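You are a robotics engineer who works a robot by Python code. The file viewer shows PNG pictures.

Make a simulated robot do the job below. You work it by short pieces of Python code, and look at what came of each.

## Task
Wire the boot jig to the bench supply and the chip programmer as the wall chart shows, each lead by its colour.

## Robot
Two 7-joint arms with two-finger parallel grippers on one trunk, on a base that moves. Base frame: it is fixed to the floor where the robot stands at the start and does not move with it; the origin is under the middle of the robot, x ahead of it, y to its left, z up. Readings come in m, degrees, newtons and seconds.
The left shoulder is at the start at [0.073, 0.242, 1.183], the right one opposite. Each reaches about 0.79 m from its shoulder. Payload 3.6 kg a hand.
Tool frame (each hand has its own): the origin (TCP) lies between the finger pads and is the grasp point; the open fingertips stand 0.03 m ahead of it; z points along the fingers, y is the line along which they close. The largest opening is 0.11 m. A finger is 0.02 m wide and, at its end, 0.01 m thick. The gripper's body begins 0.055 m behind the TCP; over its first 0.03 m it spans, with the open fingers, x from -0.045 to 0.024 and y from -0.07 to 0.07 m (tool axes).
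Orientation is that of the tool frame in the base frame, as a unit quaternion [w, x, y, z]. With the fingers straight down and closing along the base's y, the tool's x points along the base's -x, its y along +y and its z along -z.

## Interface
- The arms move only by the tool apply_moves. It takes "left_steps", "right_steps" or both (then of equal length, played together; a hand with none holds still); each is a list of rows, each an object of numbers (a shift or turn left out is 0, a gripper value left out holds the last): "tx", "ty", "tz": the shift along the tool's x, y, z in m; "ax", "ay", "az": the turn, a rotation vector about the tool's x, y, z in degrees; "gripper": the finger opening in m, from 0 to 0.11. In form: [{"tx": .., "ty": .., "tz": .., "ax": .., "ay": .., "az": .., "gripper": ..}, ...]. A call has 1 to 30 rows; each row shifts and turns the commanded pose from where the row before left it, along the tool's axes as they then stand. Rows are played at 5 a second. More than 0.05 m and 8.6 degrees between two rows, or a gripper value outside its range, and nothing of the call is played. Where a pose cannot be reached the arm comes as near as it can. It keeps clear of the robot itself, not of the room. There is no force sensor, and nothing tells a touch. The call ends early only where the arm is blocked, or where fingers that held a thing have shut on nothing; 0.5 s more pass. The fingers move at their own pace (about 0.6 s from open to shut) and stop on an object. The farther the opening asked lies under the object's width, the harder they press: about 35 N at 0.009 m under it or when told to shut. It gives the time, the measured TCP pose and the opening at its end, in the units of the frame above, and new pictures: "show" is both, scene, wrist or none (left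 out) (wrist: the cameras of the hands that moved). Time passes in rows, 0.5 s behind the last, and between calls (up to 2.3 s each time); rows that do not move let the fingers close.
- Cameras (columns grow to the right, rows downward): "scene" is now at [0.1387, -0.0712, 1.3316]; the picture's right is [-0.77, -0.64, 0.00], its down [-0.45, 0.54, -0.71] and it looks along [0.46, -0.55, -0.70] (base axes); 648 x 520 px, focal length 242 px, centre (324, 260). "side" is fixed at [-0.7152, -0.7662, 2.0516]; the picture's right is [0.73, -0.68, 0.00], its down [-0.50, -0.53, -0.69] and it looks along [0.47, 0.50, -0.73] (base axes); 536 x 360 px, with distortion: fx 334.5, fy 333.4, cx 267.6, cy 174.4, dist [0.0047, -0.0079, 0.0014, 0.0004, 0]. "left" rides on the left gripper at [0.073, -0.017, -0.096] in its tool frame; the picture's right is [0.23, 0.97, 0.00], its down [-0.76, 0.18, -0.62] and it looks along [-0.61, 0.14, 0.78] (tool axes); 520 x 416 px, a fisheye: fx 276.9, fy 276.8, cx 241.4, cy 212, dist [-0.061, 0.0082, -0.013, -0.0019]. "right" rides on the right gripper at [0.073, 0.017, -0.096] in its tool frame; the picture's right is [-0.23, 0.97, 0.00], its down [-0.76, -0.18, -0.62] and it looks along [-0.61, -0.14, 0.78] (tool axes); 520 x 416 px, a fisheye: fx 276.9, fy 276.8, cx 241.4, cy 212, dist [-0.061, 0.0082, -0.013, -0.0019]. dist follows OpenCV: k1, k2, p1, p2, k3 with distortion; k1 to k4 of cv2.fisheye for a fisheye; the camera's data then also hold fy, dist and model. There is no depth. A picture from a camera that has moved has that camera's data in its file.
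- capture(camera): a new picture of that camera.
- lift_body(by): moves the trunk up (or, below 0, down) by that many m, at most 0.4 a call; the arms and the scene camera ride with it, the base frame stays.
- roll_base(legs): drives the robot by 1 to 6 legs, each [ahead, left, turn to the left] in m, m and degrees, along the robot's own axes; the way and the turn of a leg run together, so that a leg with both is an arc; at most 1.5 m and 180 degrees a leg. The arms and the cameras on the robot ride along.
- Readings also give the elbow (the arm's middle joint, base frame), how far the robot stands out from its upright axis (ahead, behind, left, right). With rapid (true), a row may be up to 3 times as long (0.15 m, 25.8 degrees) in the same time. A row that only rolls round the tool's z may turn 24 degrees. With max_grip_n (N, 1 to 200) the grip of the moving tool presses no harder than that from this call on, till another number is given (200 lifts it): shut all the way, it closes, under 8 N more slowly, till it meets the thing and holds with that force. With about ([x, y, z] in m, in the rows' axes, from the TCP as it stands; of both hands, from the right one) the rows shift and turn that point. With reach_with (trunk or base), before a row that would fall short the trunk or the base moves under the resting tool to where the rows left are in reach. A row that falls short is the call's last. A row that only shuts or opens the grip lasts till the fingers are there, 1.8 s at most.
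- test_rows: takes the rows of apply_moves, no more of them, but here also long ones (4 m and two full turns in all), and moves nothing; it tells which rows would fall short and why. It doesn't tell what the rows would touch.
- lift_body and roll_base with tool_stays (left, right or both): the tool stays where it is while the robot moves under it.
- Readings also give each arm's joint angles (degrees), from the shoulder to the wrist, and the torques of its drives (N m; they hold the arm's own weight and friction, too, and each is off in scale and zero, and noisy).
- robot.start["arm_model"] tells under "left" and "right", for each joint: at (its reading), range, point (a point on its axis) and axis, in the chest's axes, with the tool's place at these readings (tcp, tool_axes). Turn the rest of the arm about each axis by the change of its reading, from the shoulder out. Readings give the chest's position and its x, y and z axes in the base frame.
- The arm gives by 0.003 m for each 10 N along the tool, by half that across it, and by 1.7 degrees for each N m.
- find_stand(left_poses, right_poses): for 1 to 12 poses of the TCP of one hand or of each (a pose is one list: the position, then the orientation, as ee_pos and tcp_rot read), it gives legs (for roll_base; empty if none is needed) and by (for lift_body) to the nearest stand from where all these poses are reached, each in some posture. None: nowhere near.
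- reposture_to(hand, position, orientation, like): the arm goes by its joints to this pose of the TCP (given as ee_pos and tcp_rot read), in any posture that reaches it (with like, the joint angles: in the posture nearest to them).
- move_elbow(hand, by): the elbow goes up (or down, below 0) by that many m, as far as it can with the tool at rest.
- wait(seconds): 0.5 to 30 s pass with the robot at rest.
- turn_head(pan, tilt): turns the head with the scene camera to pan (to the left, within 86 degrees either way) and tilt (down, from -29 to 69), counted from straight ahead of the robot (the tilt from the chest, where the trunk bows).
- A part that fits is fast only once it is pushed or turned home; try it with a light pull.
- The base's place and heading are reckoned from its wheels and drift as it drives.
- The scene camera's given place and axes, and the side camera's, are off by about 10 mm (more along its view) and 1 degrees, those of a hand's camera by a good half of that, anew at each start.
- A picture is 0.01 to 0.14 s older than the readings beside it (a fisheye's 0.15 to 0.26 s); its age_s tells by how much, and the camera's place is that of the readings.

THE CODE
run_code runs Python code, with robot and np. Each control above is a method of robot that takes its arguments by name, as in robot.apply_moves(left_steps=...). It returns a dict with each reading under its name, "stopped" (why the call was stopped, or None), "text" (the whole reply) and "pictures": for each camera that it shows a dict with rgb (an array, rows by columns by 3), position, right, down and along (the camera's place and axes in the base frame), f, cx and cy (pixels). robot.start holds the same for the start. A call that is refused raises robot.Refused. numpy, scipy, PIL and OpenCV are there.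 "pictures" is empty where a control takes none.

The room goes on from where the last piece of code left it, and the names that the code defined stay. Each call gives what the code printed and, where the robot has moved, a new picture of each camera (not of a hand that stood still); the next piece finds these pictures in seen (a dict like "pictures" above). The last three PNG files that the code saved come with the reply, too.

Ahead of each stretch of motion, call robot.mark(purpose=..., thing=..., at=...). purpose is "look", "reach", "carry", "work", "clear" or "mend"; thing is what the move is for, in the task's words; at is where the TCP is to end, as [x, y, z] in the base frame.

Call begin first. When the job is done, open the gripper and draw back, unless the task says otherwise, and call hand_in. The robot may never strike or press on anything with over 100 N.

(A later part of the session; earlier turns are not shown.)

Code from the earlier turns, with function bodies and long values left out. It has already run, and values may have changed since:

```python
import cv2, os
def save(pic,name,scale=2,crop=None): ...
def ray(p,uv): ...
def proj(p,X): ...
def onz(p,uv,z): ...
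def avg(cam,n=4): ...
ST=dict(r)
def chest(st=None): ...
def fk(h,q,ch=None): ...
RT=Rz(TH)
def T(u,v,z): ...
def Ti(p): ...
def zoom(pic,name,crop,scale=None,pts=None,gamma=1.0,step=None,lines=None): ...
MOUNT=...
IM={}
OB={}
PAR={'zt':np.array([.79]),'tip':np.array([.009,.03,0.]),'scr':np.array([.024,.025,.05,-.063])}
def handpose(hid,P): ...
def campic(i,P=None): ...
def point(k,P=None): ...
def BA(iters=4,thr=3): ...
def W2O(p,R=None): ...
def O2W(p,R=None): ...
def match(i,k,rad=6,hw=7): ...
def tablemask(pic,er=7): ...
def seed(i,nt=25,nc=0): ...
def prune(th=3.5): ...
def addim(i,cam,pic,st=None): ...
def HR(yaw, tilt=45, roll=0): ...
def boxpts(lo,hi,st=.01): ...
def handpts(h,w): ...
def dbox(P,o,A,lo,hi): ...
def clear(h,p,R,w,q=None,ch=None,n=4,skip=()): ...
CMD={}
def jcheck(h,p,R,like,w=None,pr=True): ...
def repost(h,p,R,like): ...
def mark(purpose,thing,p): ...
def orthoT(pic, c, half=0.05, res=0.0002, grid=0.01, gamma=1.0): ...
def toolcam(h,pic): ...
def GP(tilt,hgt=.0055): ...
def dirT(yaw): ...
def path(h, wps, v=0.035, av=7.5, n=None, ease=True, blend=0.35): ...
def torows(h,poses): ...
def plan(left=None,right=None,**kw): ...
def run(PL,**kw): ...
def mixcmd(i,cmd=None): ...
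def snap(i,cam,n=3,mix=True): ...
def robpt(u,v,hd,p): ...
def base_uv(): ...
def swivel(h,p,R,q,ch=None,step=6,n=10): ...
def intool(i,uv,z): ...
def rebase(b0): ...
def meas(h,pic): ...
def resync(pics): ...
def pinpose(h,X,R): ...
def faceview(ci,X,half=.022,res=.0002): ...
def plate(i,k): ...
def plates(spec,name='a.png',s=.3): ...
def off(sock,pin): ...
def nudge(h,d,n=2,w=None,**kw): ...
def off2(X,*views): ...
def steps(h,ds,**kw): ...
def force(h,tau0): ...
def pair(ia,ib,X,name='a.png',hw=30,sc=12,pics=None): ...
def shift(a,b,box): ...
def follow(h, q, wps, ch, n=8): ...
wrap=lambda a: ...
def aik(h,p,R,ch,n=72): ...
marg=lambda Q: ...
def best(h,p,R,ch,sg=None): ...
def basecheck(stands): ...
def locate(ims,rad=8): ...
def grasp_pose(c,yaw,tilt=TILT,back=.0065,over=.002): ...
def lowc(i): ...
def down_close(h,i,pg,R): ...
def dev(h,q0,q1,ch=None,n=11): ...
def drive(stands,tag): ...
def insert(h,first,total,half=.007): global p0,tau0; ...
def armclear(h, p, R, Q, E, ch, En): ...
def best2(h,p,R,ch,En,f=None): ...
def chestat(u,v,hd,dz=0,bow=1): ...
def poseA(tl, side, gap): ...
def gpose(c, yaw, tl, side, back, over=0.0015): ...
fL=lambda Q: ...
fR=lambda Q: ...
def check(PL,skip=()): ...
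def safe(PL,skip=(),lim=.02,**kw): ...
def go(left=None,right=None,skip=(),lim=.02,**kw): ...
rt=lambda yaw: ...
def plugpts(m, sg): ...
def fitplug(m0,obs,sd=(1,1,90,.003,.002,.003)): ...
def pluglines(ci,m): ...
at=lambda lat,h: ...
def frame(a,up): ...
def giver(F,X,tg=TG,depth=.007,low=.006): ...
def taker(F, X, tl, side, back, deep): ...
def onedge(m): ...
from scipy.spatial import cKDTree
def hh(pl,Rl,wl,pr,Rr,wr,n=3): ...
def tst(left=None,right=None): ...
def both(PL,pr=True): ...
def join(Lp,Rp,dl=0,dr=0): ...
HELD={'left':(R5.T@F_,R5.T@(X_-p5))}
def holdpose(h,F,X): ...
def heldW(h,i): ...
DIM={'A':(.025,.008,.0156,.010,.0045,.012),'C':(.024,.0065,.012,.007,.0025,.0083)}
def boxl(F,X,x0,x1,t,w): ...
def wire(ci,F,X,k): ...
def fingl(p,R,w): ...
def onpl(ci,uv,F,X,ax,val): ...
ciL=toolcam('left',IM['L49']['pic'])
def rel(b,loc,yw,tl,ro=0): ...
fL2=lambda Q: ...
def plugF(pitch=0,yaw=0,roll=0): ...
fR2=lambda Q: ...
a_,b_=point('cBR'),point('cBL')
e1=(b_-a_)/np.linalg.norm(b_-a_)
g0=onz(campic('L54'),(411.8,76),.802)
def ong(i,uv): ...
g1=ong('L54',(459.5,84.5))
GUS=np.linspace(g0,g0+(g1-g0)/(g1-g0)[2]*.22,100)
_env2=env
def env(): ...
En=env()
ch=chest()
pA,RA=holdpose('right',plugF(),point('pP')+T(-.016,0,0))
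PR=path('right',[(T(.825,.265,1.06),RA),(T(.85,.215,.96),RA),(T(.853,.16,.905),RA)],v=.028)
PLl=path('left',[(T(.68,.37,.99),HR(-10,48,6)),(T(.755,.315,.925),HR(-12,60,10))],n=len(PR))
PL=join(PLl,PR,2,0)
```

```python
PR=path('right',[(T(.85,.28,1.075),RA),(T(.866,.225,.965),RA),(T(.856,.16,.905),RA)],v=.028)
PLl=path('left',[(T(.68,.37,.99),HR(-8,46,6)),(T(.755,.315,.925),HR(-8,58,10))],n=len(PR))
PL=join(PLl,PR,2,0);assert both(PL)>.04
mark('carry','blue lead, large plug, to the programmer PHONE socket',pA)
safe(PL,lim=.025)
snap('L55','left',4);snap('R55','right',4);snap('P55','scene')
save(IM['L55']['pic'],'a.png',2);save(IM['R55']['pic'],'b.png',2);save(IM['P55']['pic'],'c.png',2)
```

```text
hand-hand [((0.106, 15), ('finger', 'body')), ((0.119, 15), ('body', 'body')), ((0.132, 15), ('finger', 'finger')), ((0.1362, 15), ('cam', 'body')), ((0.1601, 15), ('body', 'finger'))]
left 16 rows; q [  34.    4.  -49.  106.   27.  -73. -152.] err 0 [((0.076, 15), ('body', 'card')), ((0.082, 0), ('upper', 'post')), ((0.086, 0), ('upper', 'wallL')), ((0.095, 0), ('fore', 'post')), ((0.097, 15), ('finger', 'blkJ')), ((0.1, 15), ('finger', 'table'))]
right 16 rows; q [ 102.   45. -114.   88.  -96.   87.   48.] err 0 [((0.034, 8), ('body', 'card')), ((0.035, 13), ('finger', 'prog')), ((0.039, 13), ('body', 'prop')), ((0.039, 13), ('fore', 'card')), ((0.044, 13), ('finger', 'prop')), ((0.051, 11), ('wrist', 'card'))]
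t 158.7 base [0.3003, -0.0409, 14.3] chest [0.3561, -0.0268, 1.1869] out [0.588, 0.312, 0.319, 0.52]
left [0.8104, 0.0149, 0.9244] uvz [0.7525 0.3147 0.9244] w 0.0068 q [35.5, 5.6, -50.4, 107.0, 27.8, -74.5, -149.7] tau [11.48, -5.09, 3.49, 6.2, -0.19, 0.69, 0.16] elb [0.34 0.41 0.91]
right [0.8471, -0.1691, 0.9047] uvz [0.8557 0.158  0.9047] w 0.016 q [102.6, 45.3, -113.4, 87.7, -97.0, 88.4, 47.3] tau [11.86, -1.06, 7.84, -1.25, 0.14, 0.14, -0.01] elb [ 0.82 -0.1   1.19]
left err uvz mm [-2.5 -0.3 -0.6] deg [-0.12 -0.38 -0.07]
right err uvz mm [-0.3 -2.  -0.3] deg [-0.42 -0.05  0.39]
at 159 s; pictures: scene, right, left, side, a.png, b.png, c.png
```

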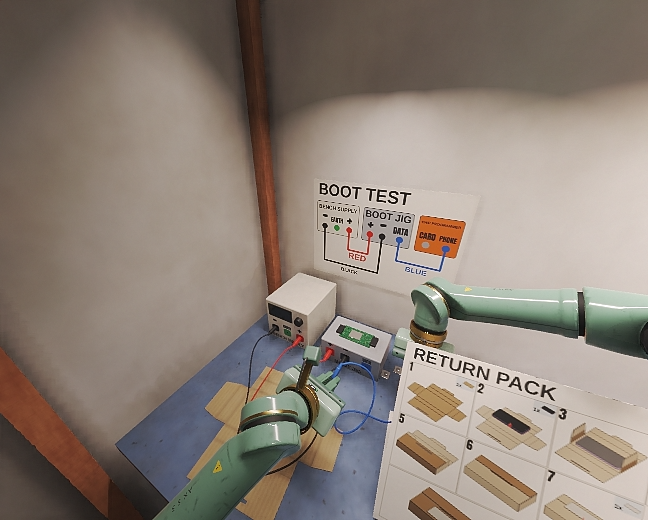

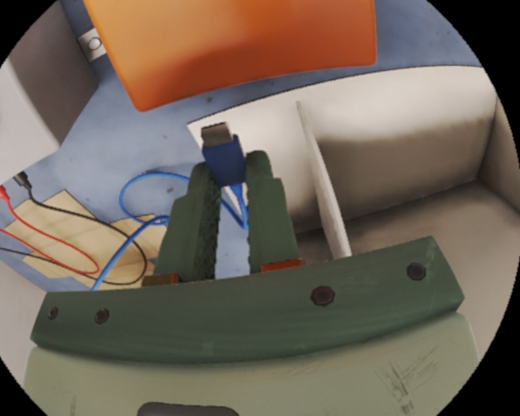

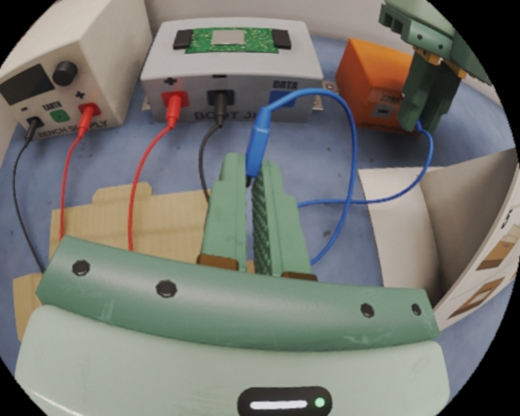

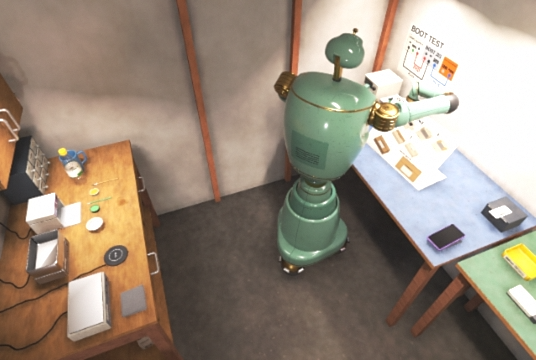

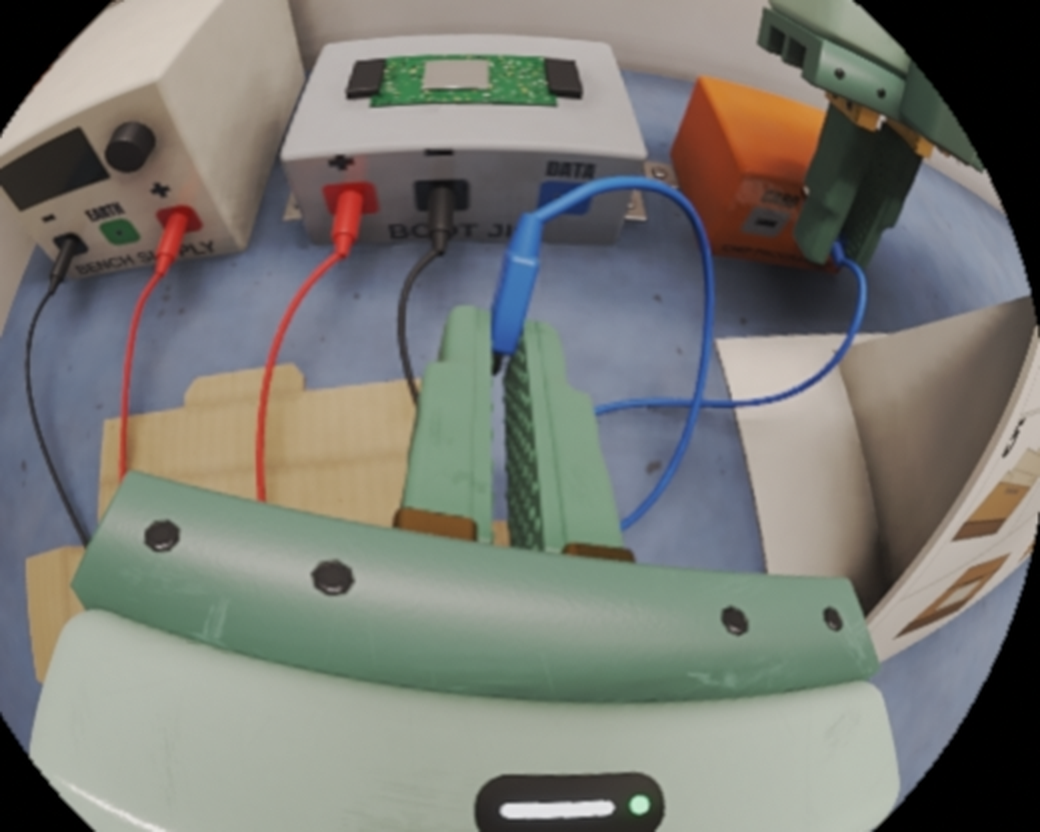

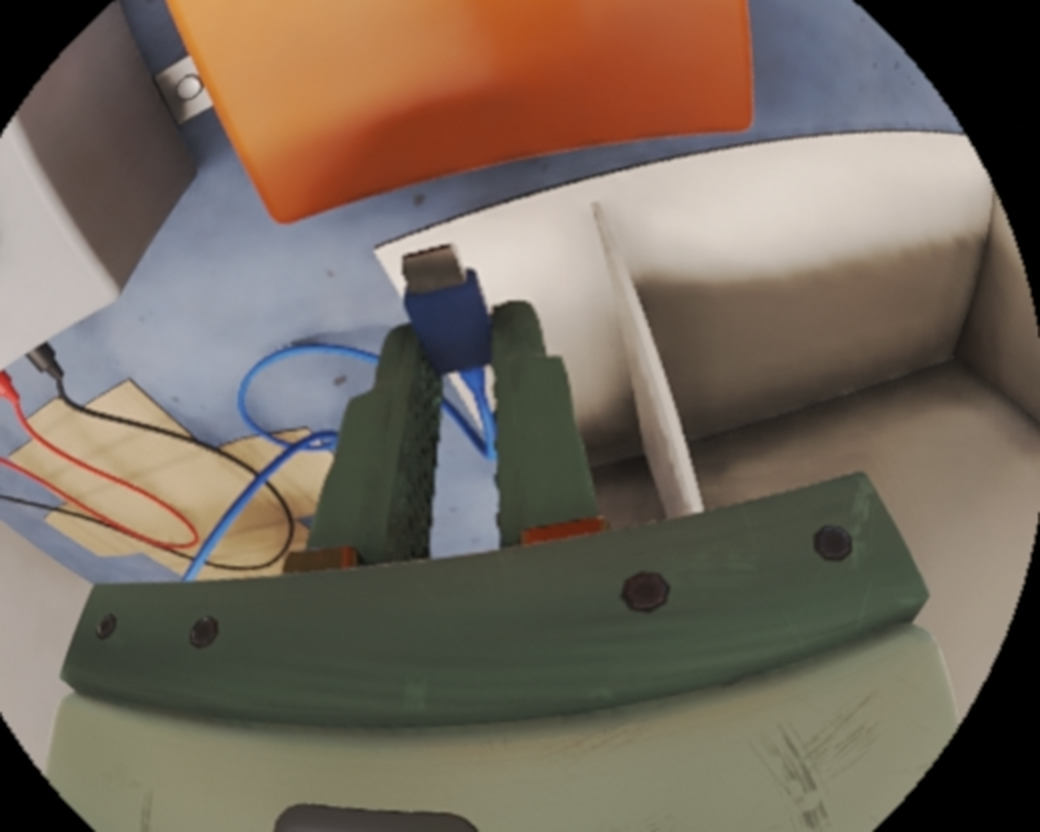

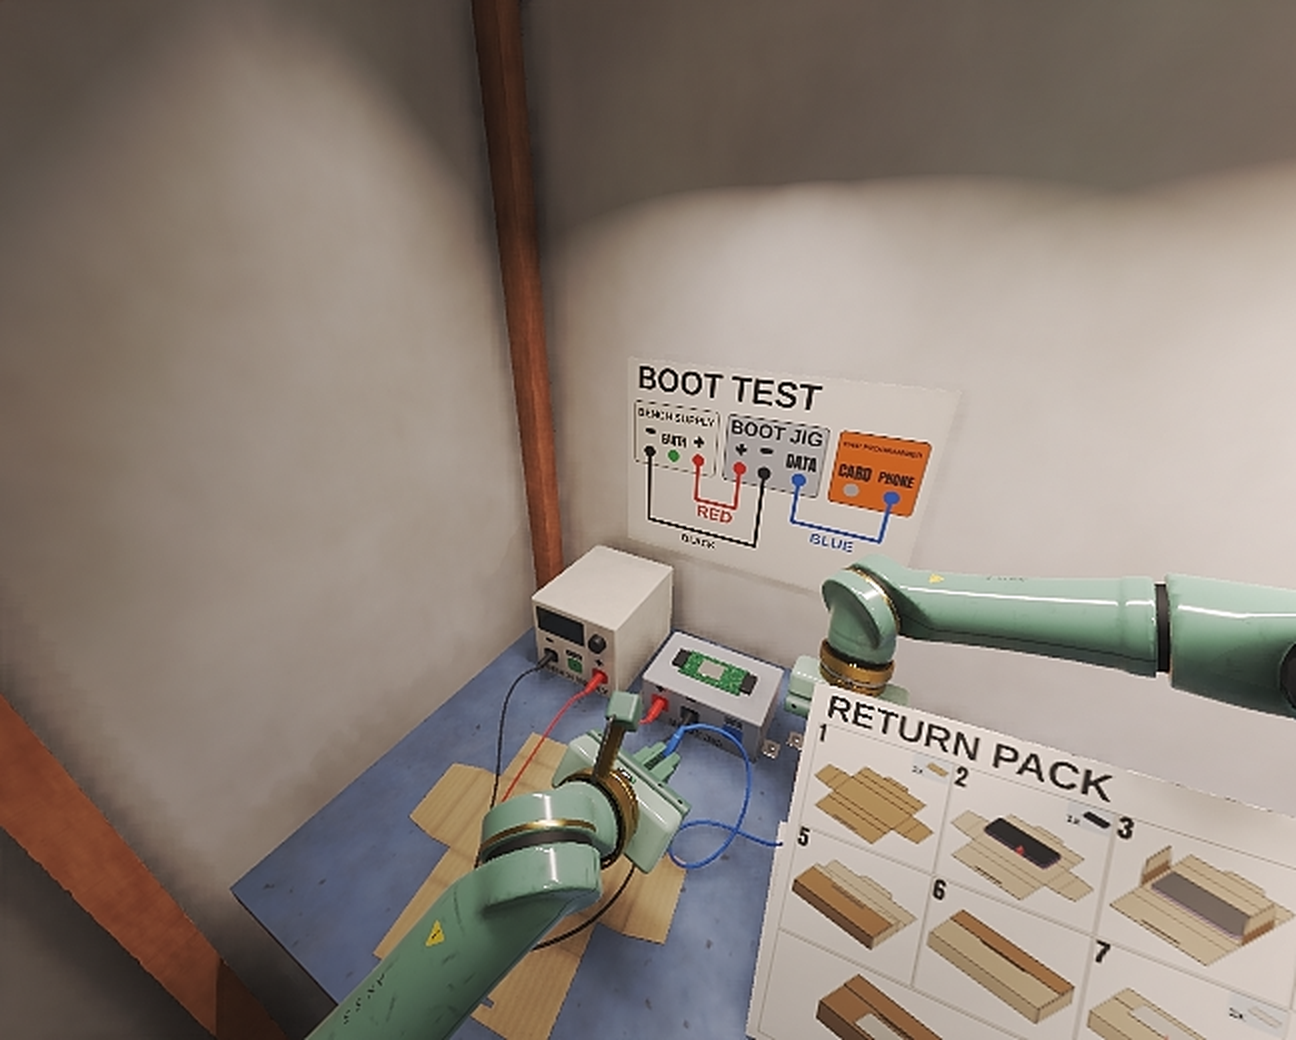

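```python
locate(['L55','P55'],6)
ci=campic('P55');pts=[O2W(x) for x in fk('right',ST['right_joint angles'])[2]];Ew,Ww=pts[3],pts[5]
def segd(ci,uv):
    r=ray(ci,uv);s=np.linspace(-.2,1.2,281);P=Ww+(Ew-Ww)*s[:,None]-ci['position'];dd=np.linalg.norm(np.cross(P,r),axis=1);return round(s[dd.argmin()],2),round(dd.min(),3)
print([segd(ci,np.array(x)/2) for x in[(905,640),(950,647),(1000,656),(1080,667),(1140,676),(1200,703),(1280,715)]])
print([segd(ci,np.array(x)/2) for x in[(905,564),(1000,570),(1140,578),(1200,578)]])
save(orthoT(campic('R55'),(.89,.137,.872),half=.07,res=.00015),'a.png',1)
for n in['pP','pC','pTL','pTR','jD']:print(n,Ti(point(n)))
```

```text
L55 tracked 5 median shift [ 1.0771 -2.3761]
P55 tracked 25 median shift [-0.094  -0.0923]
chi2 2170.3 obs 1410 zt 0.7989 +- 0.0005
pruned 4
L55 tracked 5 median shift [ 0.2132 -0.2719]
P55 tracked 23 median shift [-0.0199  0.0014]
chi2 1654.6 obs 1408 zt 0.7989 +- 0.0005
pruned 3
chi2 1568.2 obs 1405 zt 0.7989 +- 0.0005
  res h_L55 [ 0.5  0.1 -4.6  2.2 -1.8 -0.4]
stand [ 0.0053 -0.0078 -0.0029] [ 0.301  0.071 36.435]
[(np.float64(0.12), np.float64(0.035)), (np.float64(0.25), np.float64(0.033)), (np.float64(0.37), np.float64(0.033)), (np.float64(0.53), np.float64(0.029)), (np.float64(0.64), np.float64(0.028)), (np.float64(0.74), np.float64(0.038)), (np.float64(0.84), np.float64(0.035))]
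[(np.float64(0.1), np.float64(0.034)), (np.float64(0.36), np.float64(0.036)), (np.float64(0.64), np.float64(0.039)), (np.float64(0.73), np.float64(0.042))]
pP [0.8938 0.1108 0.8394]
pC [0.8936 0.1624 0.8394]
pTL [0.8955 0.1893 0.871 ]
pTR [0.8936 0.0851 0.8761]
jD [0.8945 0.2756 0.8387]
at 159 s; pictures: a.png
```

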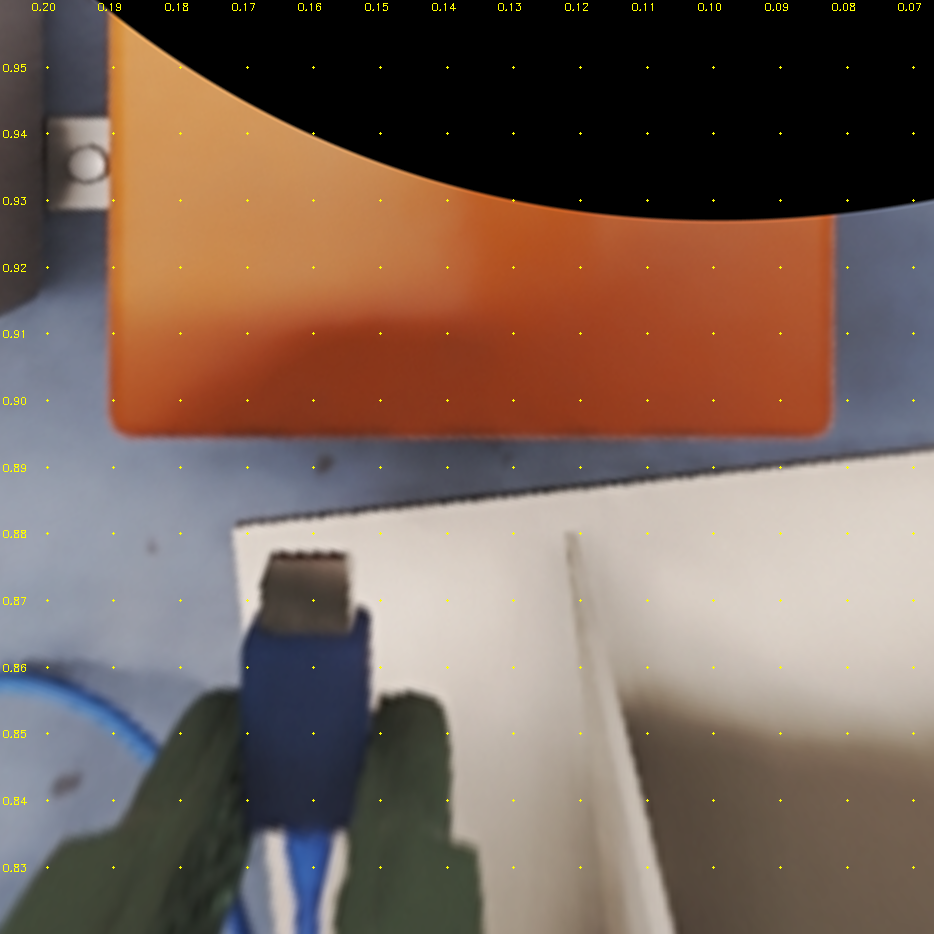

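```python
for k in[k for k in OB if k[0]=='L55']:del OB[k]
BA(2,4)
tc=toolcam('right',IM['R52']['pic']);Fh,Xh=HELD['right']
for uv,yy in[((199.5,130),.0012),((226,123),.0012),((205,147),.0022),((232,140.5),.0022),((201,150),.003),((239.5,143),.003),((218.5,188),.003)]:print(uv,(1000*onpl(tc,uv,Fh,Xh,1,yy)).round(1))
def vinfo(p,R,X,other):
    cam=p+R@MOUNT['left'][0];dv=Ti(X-cam);f=follow('left',ST['left_joint angles'],[(p,R)],chest())
    return round(np.linalg.norm(dv),3),'el',round(np.degrees(np.arcsin(-dv[2]/np.linalg.norm(dv)))),'az',round(np.degrees(np.arctan2(dv[1],dv[0]))),proj(ciL,(X-p)@R)[0].round(),f[0].round(),clear('left',p,R,ST['left_width'],f[0],n=1),hh(p,R,ST['left_width'],*other,.016,1)
for c,o in[((.82,.268,.875),(-8,50,0)),((.825,.265,.875),(-5,50,-8)),((.825,.26,.875),(-8,54,-5)),((.83,.26,.878),(-3,50,-12)),((.83,.265,.872),(-4,52,-10))]:
    print(c,o,vinfo(T(*c),HR(*o),point('pP'),(pA,RA)))
```

```text
chi2 1516.1 obs 1401 zt 0.7987 +- 0.0005
(199.5, 130) [ 8.5  1.2 -5.9]
(226, 123) [8.7 1.2 5.7]
(205, 147) [-0.3  2.2 -6.3]
(232, 140.5) [-0.3  2.2  5.9]
(201, 150) [-0.8  3.  -8.2]
(239.5, 143) [-1.9  3.   8.8]
(218.5, 188) [-26.9   3.   -7.9]
(0.82, 0.268, 0.875) (-8, 50, 0) (np.float64(0.254), 'el', 37, 'az', -61, array([416., 142.]), array([  42.,   -8.,  -51.,   81.,   31.,  -68., -149.]), [(0.037, 'body', 'card')], [(0.0631, 'body', 'body')])
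(0.825, 0.265, 0.875) (-5, 50, -8) (np.float64(0.259), 'el', 35, 'az', -64, array([400., 161.]), array([  41.,   -9.,  -49.,   79.,   34.,  -66., -147.]), [(0.039, 'finger', 'jig')], [(0.0611, 'body', 'body')])
(0.825, 0.26, 0.875) (-8, 54, -5) (np.float64(0.255), 'el', 36, 'az', -61, array([396., 155.]), array([  41.,   -7.,  -51.,   80.,   31.,  -61., -150.]), [(0.037, 'finger', 'jig')], [(0.0601, 'body', 'body')])
(0.83, 0.26, 0.878) (-3, 50, -12) (np.float64(0.259), 'el', 35, 'az', -65, array([388., 174.]), array([  41.,  -11.,  -47.,   78.,   34.,  -66., -145.]), [(0.034, 'finger', 'jig')], [(0.0569, 'body', 'body')])
(0.83, 0.265, 0.872) (-4, 52, -10) (np.float64(0.258), 'el', 34, 'az', -65, array([398., 172.]), array([  41.,   -9.,  -48.,   78.,   32.,  -62., -147.]), [(0.033, 'finger', 'jig')], [(0.0599, 'body', 'body')])
at 159 s; pictures: none, as the robot has not moved
```

```python
t_=np.radians(14.9);HELD['right']=(np.array([[np.cos(t_),-np.sin(t_),0],[0,0,1],[-np.sin(t_),-np.cos(t_),0]]),np.array([.0229,-.0005,.0191]));DIM['A']=(.026,.008,.016,.009,.0045,.012)
SK=point('pP').copy();SK[2]=.839
pA,RA=holdpose('right',plugF(),SK+T(-.015,0,0))
o=handpose('R55',PAR)[0]-O2W(CMD['right'][0]);print(Ti(o))
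PR=path('right',[(T(.858,.128,.874),RA),(pA-.5*o,RA)],v=.012)
VW=(T(.825,.265,.877),HR(-5,50,-8))
PL=join(path('left',[VW],n=len(PR)),PR);assert both(PL)>.04
mark('carry','blue lead, large plug, to the programmer PHONE socket',pA)
safe(PL,lim=.008)
snap('L56','left',8);snap('R56','right',4)
F_,X_=heldW('right','R56');c_=proj(campic('L56'),SK)[0].astype(int);print(c_,Ti(X_))
zoom(IM['L56']['pic'],'a.png',(c_[0]-35,c_[1]-30,c_[0]+30,c_[1]+30),15,gamma=.6)
zoom(IM['L56']['pic'],'b.png',(c_[0]-35,c_[1]-30,c_[0]+30,c_[1]+30),15,gamma=.6,lines=wire(campic('L56'),F_,X_,'A'),pts=proj(campic('L56'),[SK,point('pC')]))
save(orthoT(campic('R56'),(.89,.137,.872),half=.07,res=.00015),'c.png',1)
```

```text
[-0.0002 -0.0013 -0.0003]
hand-hand [((0.0622, 6), ('body', 'body')), ((0.0875, 5), ('finger', 'body')), ((0.1079, 6), ('body', 'wrist')), ((0.1115, 6), ('body', 'finger')), ((0.1134, 5), ('finger', 'finger'))]
left 7 rows; q [  41.   -9.  -49.   79.   34.  -67. -147.] err 0 [((0.039, 6), ('finger', 'jig')), ((0.041, 6), ('body', 'card')), ((0.05, 6), ('finger', 'table')), ((0.054, 4), ('finger', 'blkJ')), ((0.059, 6), ('wrist', 'card')), ((0.071, 6), ('body', 'table'))]
right 7 rows; q [  98.   52. -115.   90.  -98.   82.   45.] err 0 [((0.013, 6), ('fore', 'card')), ((0.018, 4), ('finger', 'prop')), ((0.019, 6), ('finger', 'prog')), ((0.03, 6), ('finger', 'foot')), ((0.032, 4), ('body', 'prop')), ((0.033, 6), ('finger', 'table'))]
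t 160.6 base [0.3003, -0.0409, 14.3] chest [0.3559, -0.0269, 1.1873] out [0.565, 0.312, 0.303, 0.544]
left [0.8575, -0.0564, 0.8751] uvz [0.823  0.2663 0.8751] w 0.0068 q [41.2, -8.9, -48.5, 79.8, 34.4, -67.5, -146.4] tau [13.21, -7.36, 1.97, 7.33, 0.0, 0.75, 0.2] elb [0.41 0.36 0.94]
right [0.8367, -0.2178, 0.8655] uvz [0.8644 0.1089 0.8655] w 0.016 q [98.6, 51.6, -115.1, 89.7, -98.9, 83.6, 45.0] tau [11.38, -0.46, 7.36, -0.3, 0.09, 0.22, -0.04] elb [ 0.82 -0.13  1.17]
left err uvz mm [-2.   1.3 -1.9] deg [ 0.07 -0.38 -0.29]
right err uvz mm [ 2.7 -2.1  2. ] deg [-0.75 -0.04  0.47]
[400 159] [0.8798 0.1096 0.8401]
at 161 s; pictures: scene, right, left, side, a.png, b.png, c.png
```

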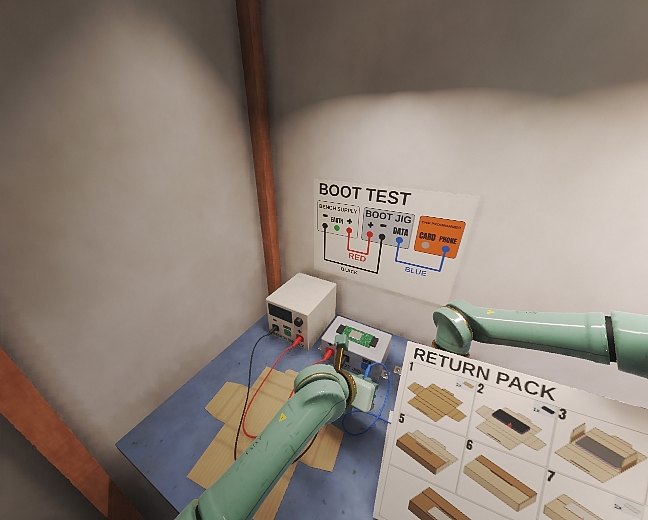

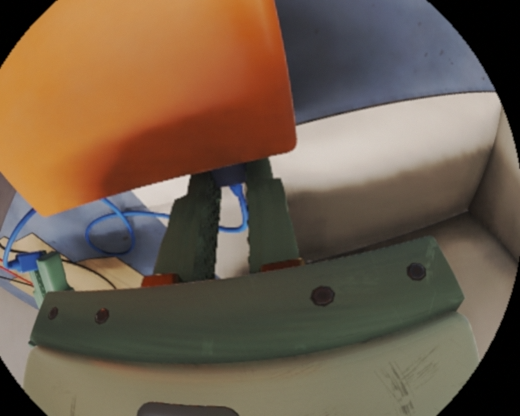

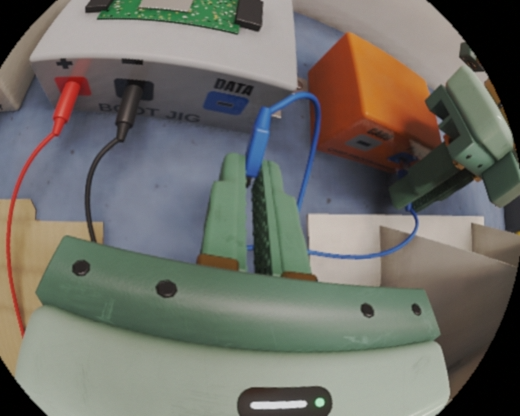

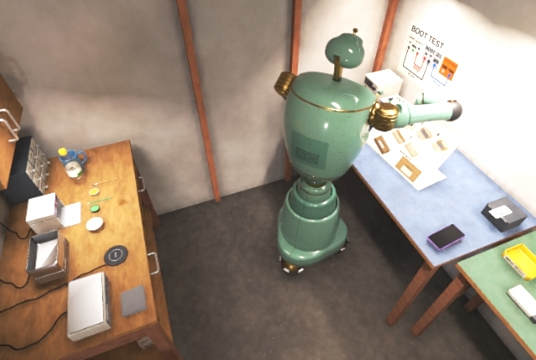

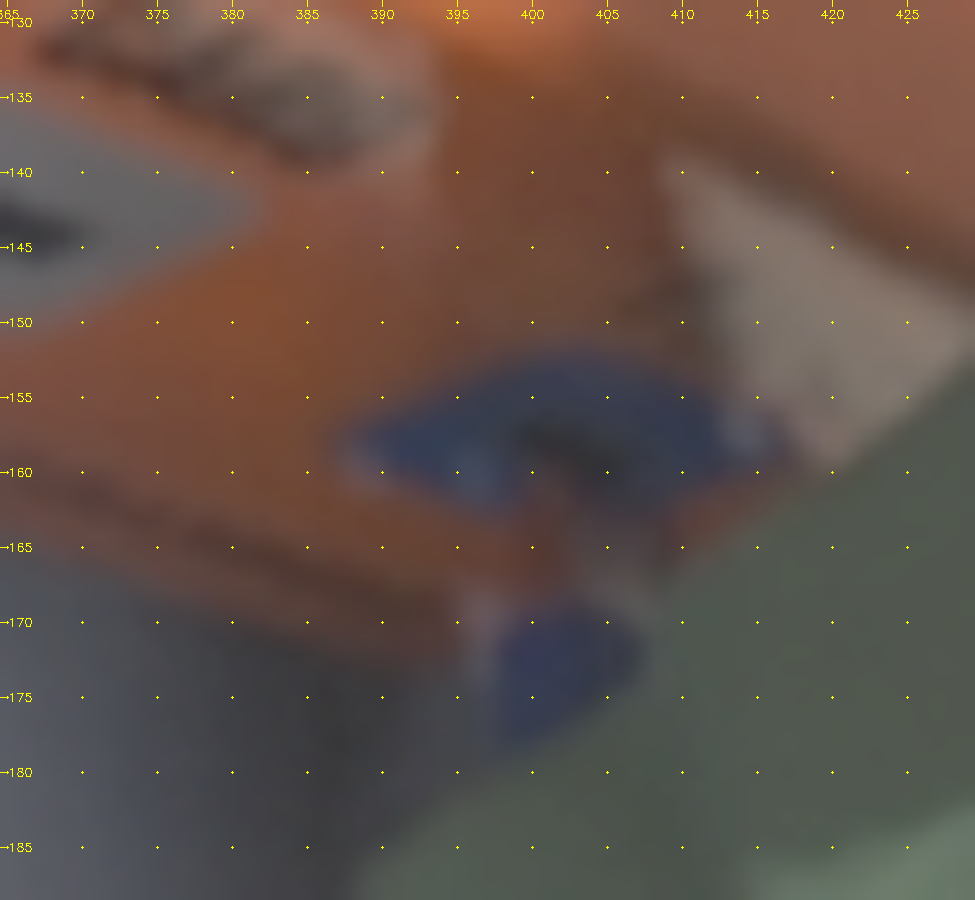

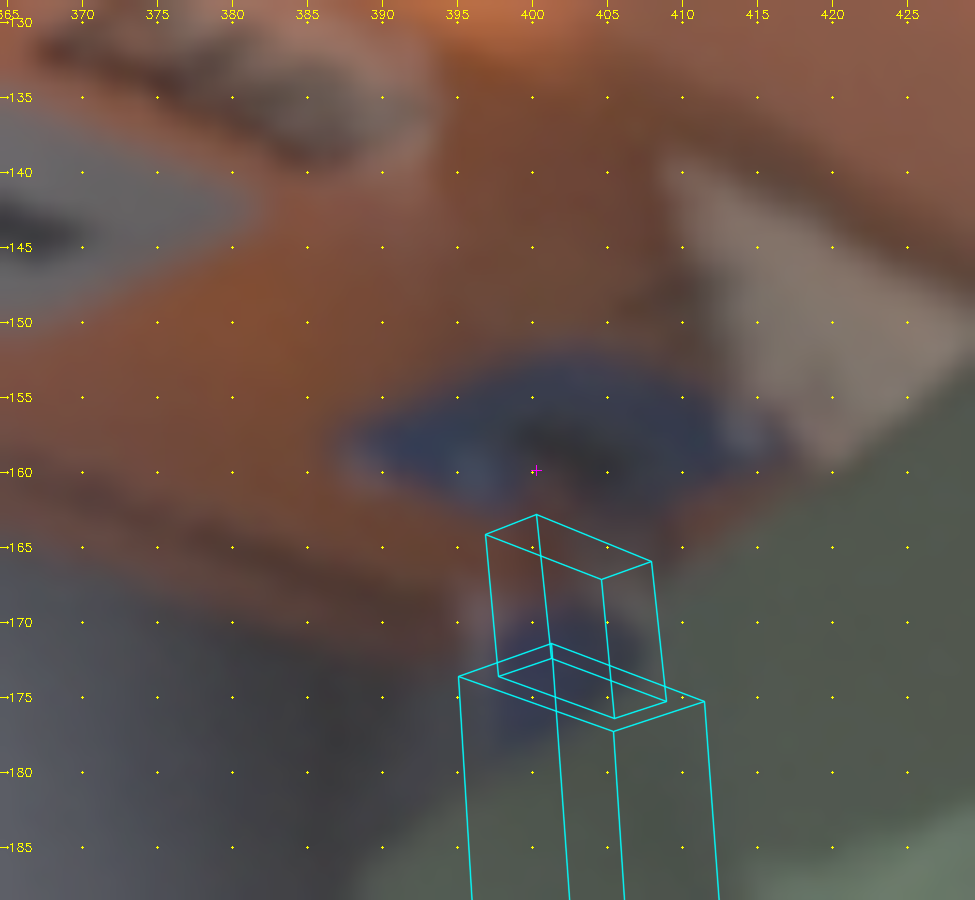

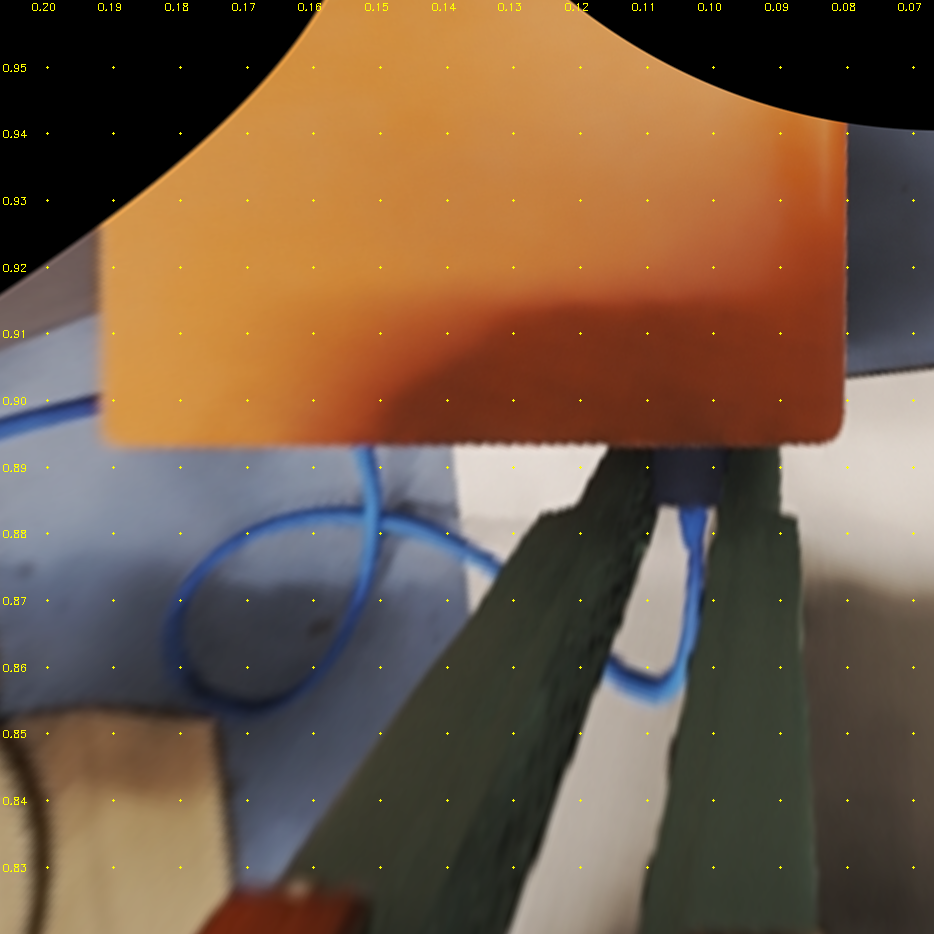

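```python
def enh(pic,crop,sc,lines=None,pts=None):
    a=pic['rgb'].astype(float);x0,y0,x1,y1=crop;s=a[y0:y1,x0:x1].reshape(-1,3);lo,hi=np.percentile(s,.5,0),np.percentile(s,97,0)
    return zoom(np.clip((a-lo)/(hi-lo)*255,0,255),None,crop,sc,lines=lines,pts=pts,gamma=.85)
pl=avg('left',24);IM['L56']['pic']=pl
cr=(384,148,420,186)
save(np.hstack([enh(pl,cr,22),enh(pl,cr,22,lines=[l+[1.2,-3] for l in wire(campic('L56'),F_,X_,'A')]+[proj(campic('L56'),SK+np.array([T(0,a*w_,b*h_) for a,b in[(1,1),(1,-1),(-1,-1),(-1,1),(1,1)]]))+[2.2,-1.2] for w_,h_ in[(.006,.0023),(.013,.01)]])]),'a.png',1)
def edges(i,z,us,vs,ch_=lambda a:a[...,0]-a[...,2]):
    ci=campic(i);img=ch_(ci['rgb'].astype(np.float32))
    def prof(P):
        uv=proj(ci,P.reshape(-1,3)@RT.T).astype(np.float32).reshape(*P.shape[:2],2);return cv2.remap(img,uv[...,0],uv[...,1],cv2.INTER_LINEAR).mean(0)
    def cen(g,p):
        d=np.abs(np.gradient(p));d=np.clip(d-.35*d.max(),0,None);return (d*g).sum()/d.sum()
    g=np.arange(-.005,.005,.0001);o=[]
    for v0 in vs:U,V=np.meshgrid(np.linspace(us[1],us[2],30),v0+g,indexing='ij');o.append(cen(v0+g,prof(np.stack([U,V,0*U+z],-1))))
    V,U=np.meshgrid(np.linspace(vs[1]+.04,vs[1]+.055,30),us[0]+g,indexing='ij');o.append(cen(us[0]+g,prof(np.stack([U,V,0*U+z],-1))))
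    return np.array(o),Ti(ci['position'])
for i in('R55','R56'):print(i,edges(i,.872,(.894,.904,.922),(.191,.081)))
save(np.hstack([cv2.resize(faceview(campic(i),T(.8945,.1365,.837),half=.065,res=.0002)[0],None,fx=1,fy=1) for i in('L54','L56')])**.7*5.2,'b.png',1)
print([(k[0]) for k in OB if k[1]=='pP'],[(k[0]) for k in OB if k[1]=='jD'])
for n in['jP','jM','jD','sM','pC','pP']:print(n,Ti(point(n)))
```

```text
R55 (array([0.1904, 0.0817, 0.894 ]), array([0.9451, 0.1393, 0.9766]))
R56 (array([0.1919, 0.0802, 0.8936]), array([0.9518, 0.0899, 0.9365]))
['L10'] ['P10', 'L10', 'R10', 'L11', 'R11', 'L12', 'R12', 'R31']
jP [0.8947 0.3809 0.8385]
jM [0.8945 0.3358 0.8385]
jD [0.8945 0.2758 0.8385]
sM [0.8949 0.5702 0.8389]
pC [0.8937 0.1625 0.8392]
pP [0.8938 0.1108 0.8392]
at 161 s; pictures: a.png, b.png
```

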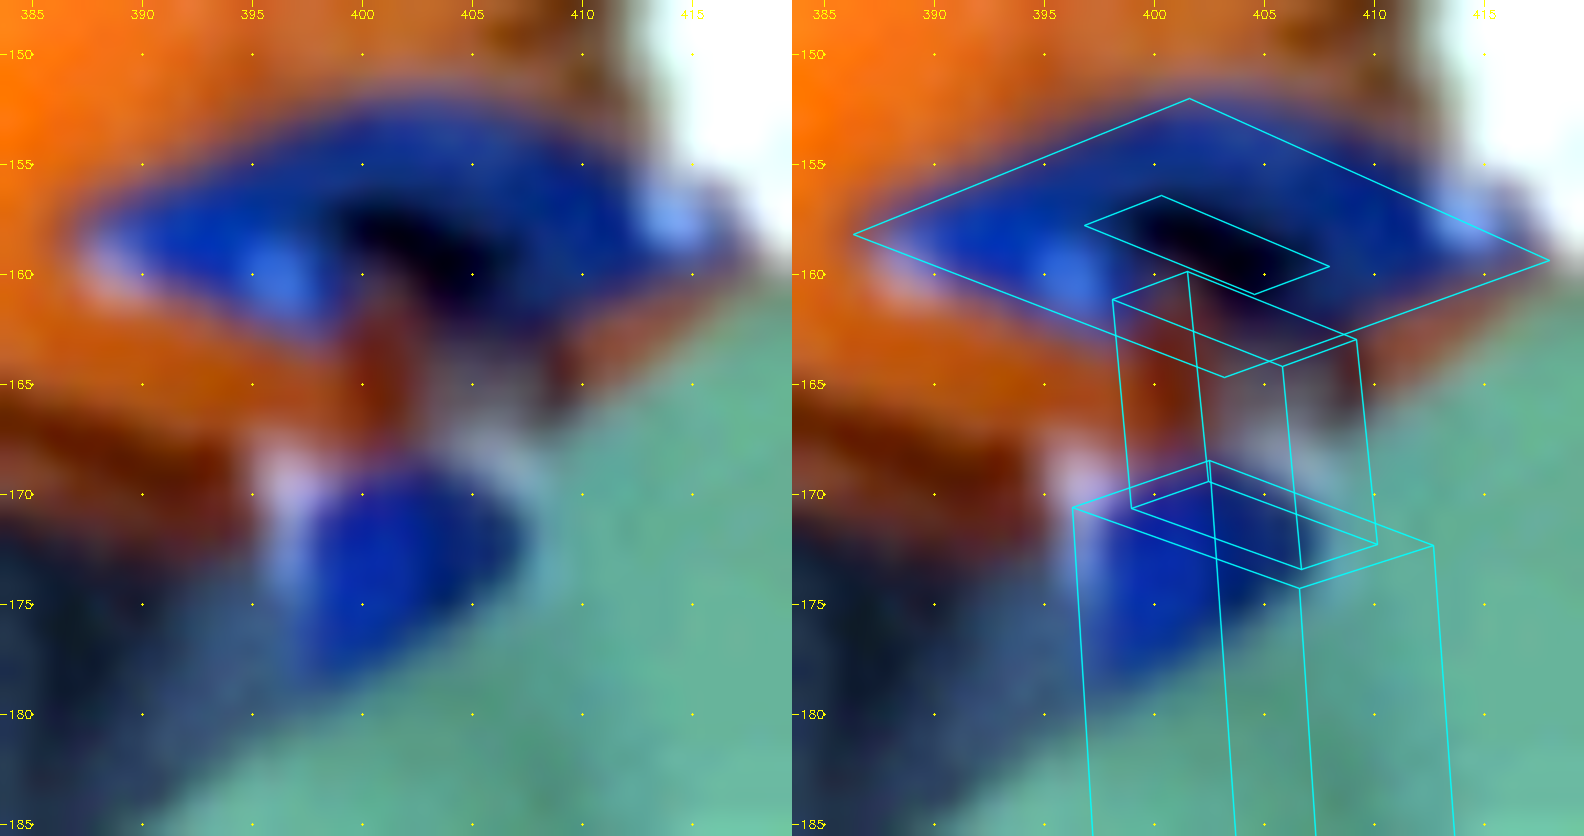

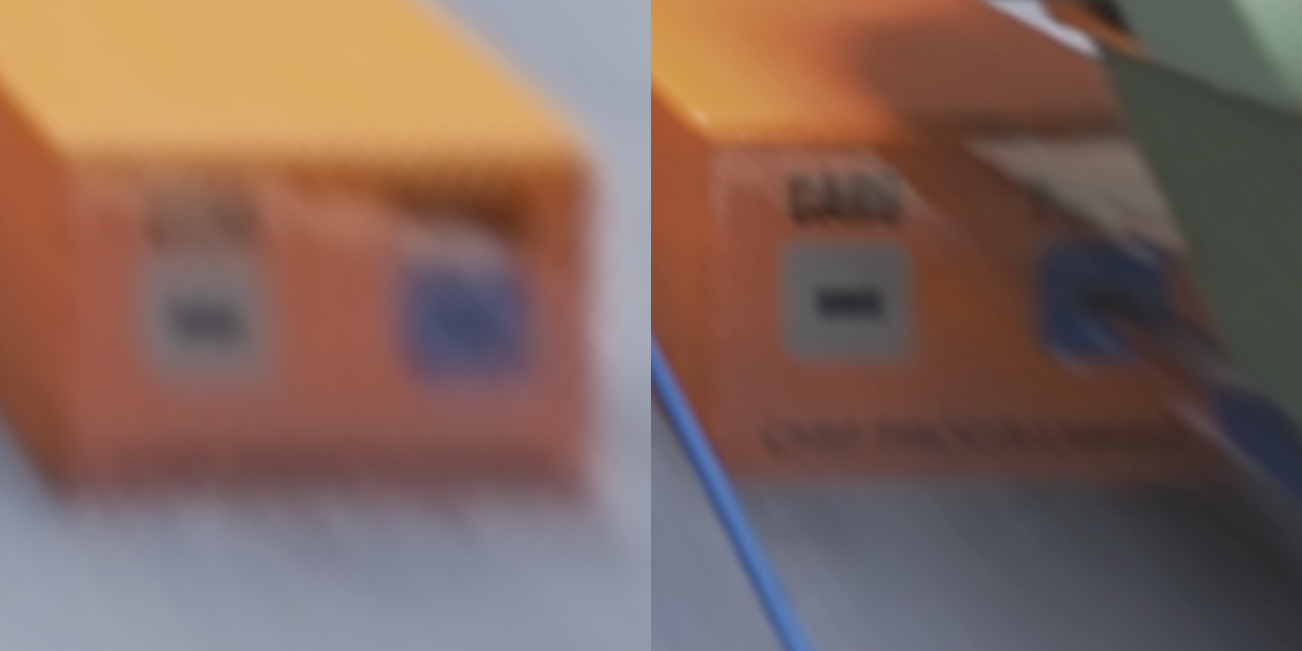

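```python
def force2(h,tau0):
    t,R,pts,ax=fk(h,ST[h+'_joint angles']);X=t+R@HELD[h][1];J=np.cross(ax,X-pts)
    f=np.linalg.lstsq(J,np.array(ST[h+'_joint torques'])-tau0,rcond=None)[0];print('force by hand, uvz N',Ti(f).round(1))
def relA(i):
    e,c=edges(i,.872,(.894,.904,.922),(.191,.081));e=e+[.0021,-.0004,-.0017];s=.111/(e[0]-e[1]);X=Ti(heldW('right',i)[1])
    print(i,'face-plug u, socket-plug v,z mm',(1000*(np.array([c[0]+(e[2]-c[0])*s,c[1]+((e[0]+e[1])/2-c[1])*s-.026,c[2]-(c[2]-.872)*s-.034])-X)).round(2))
relA('R56')
tauA=np.array(ST['right_joint torques'])
mark('work','blue lead, large plug, into PHONE',pA+T(.014,0,0))
steps('right',[(.002,-.0002,-.0006),(.003,0,0),(.003,0,0)]);force2('right',tauA)
snap('L57','left',10);snap('R57','right',4);relA('R57')
print('in hand',shift(IM['R56']['pic'],IM['R57']['pic'],(222,182,250,205)))
cr=(380,142,424,188)
save(np.hstack([enh(IM[i]['pic'],cr,18) for i in('L56','L57')]),'a.png',1)
save(np.hstack([zoom(IM[i]['pic'],None,(190,145,280,235),8,gamma=.6) for i in('R56','R57')]),'b.png',1)
```

```text
R56 face-plug u, socket-plug v,z mm [13.79 -0.04 -0.3 ]
t 161.6 base [0.3002, -0.0409, 14.3] chest [0.3558, -0.0265, 1.1858] out [0.57, 0.312, 0.303, 0.542]
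left [0.8581, -0.0584, 0.8763] uvz [0.8243 0.2647 0.8763] w 0.0068 q [41.3, -9.0, -48.5, 79.7, 34.3, -67.6, -146.3] tau [12.33, -6.55, 2.86, 6.72, 0.05, 0.73, 0.12] elb [0.41 0.36 0.94]
right [0.8414, -0.219, 0.865] uvz [0.8692 0.1096 0.865 ] w 0.016 q [98.3, 51.0, -114.9, 87.5, -98.0, 84.1, 43.0] tau [12.0, 0.21, 8.64, -2.51, -0.57, -0.74, -0.02] elb [ 0.82 -0.13  1.17]
right err uvz mm [-0.5 -1.2  2.1] deg [-0.69 -0.3   0.37]
force by hand, uvz N [ 6.   2.  -2.2]
R57 face-plug u, socket-plug v,z mm [7.86 0.49 0.34]
in hand (array([-0.2 ,  0.37]), 0.92)
at 162 s; pictures: scene, right, side, a.png, b.png
```

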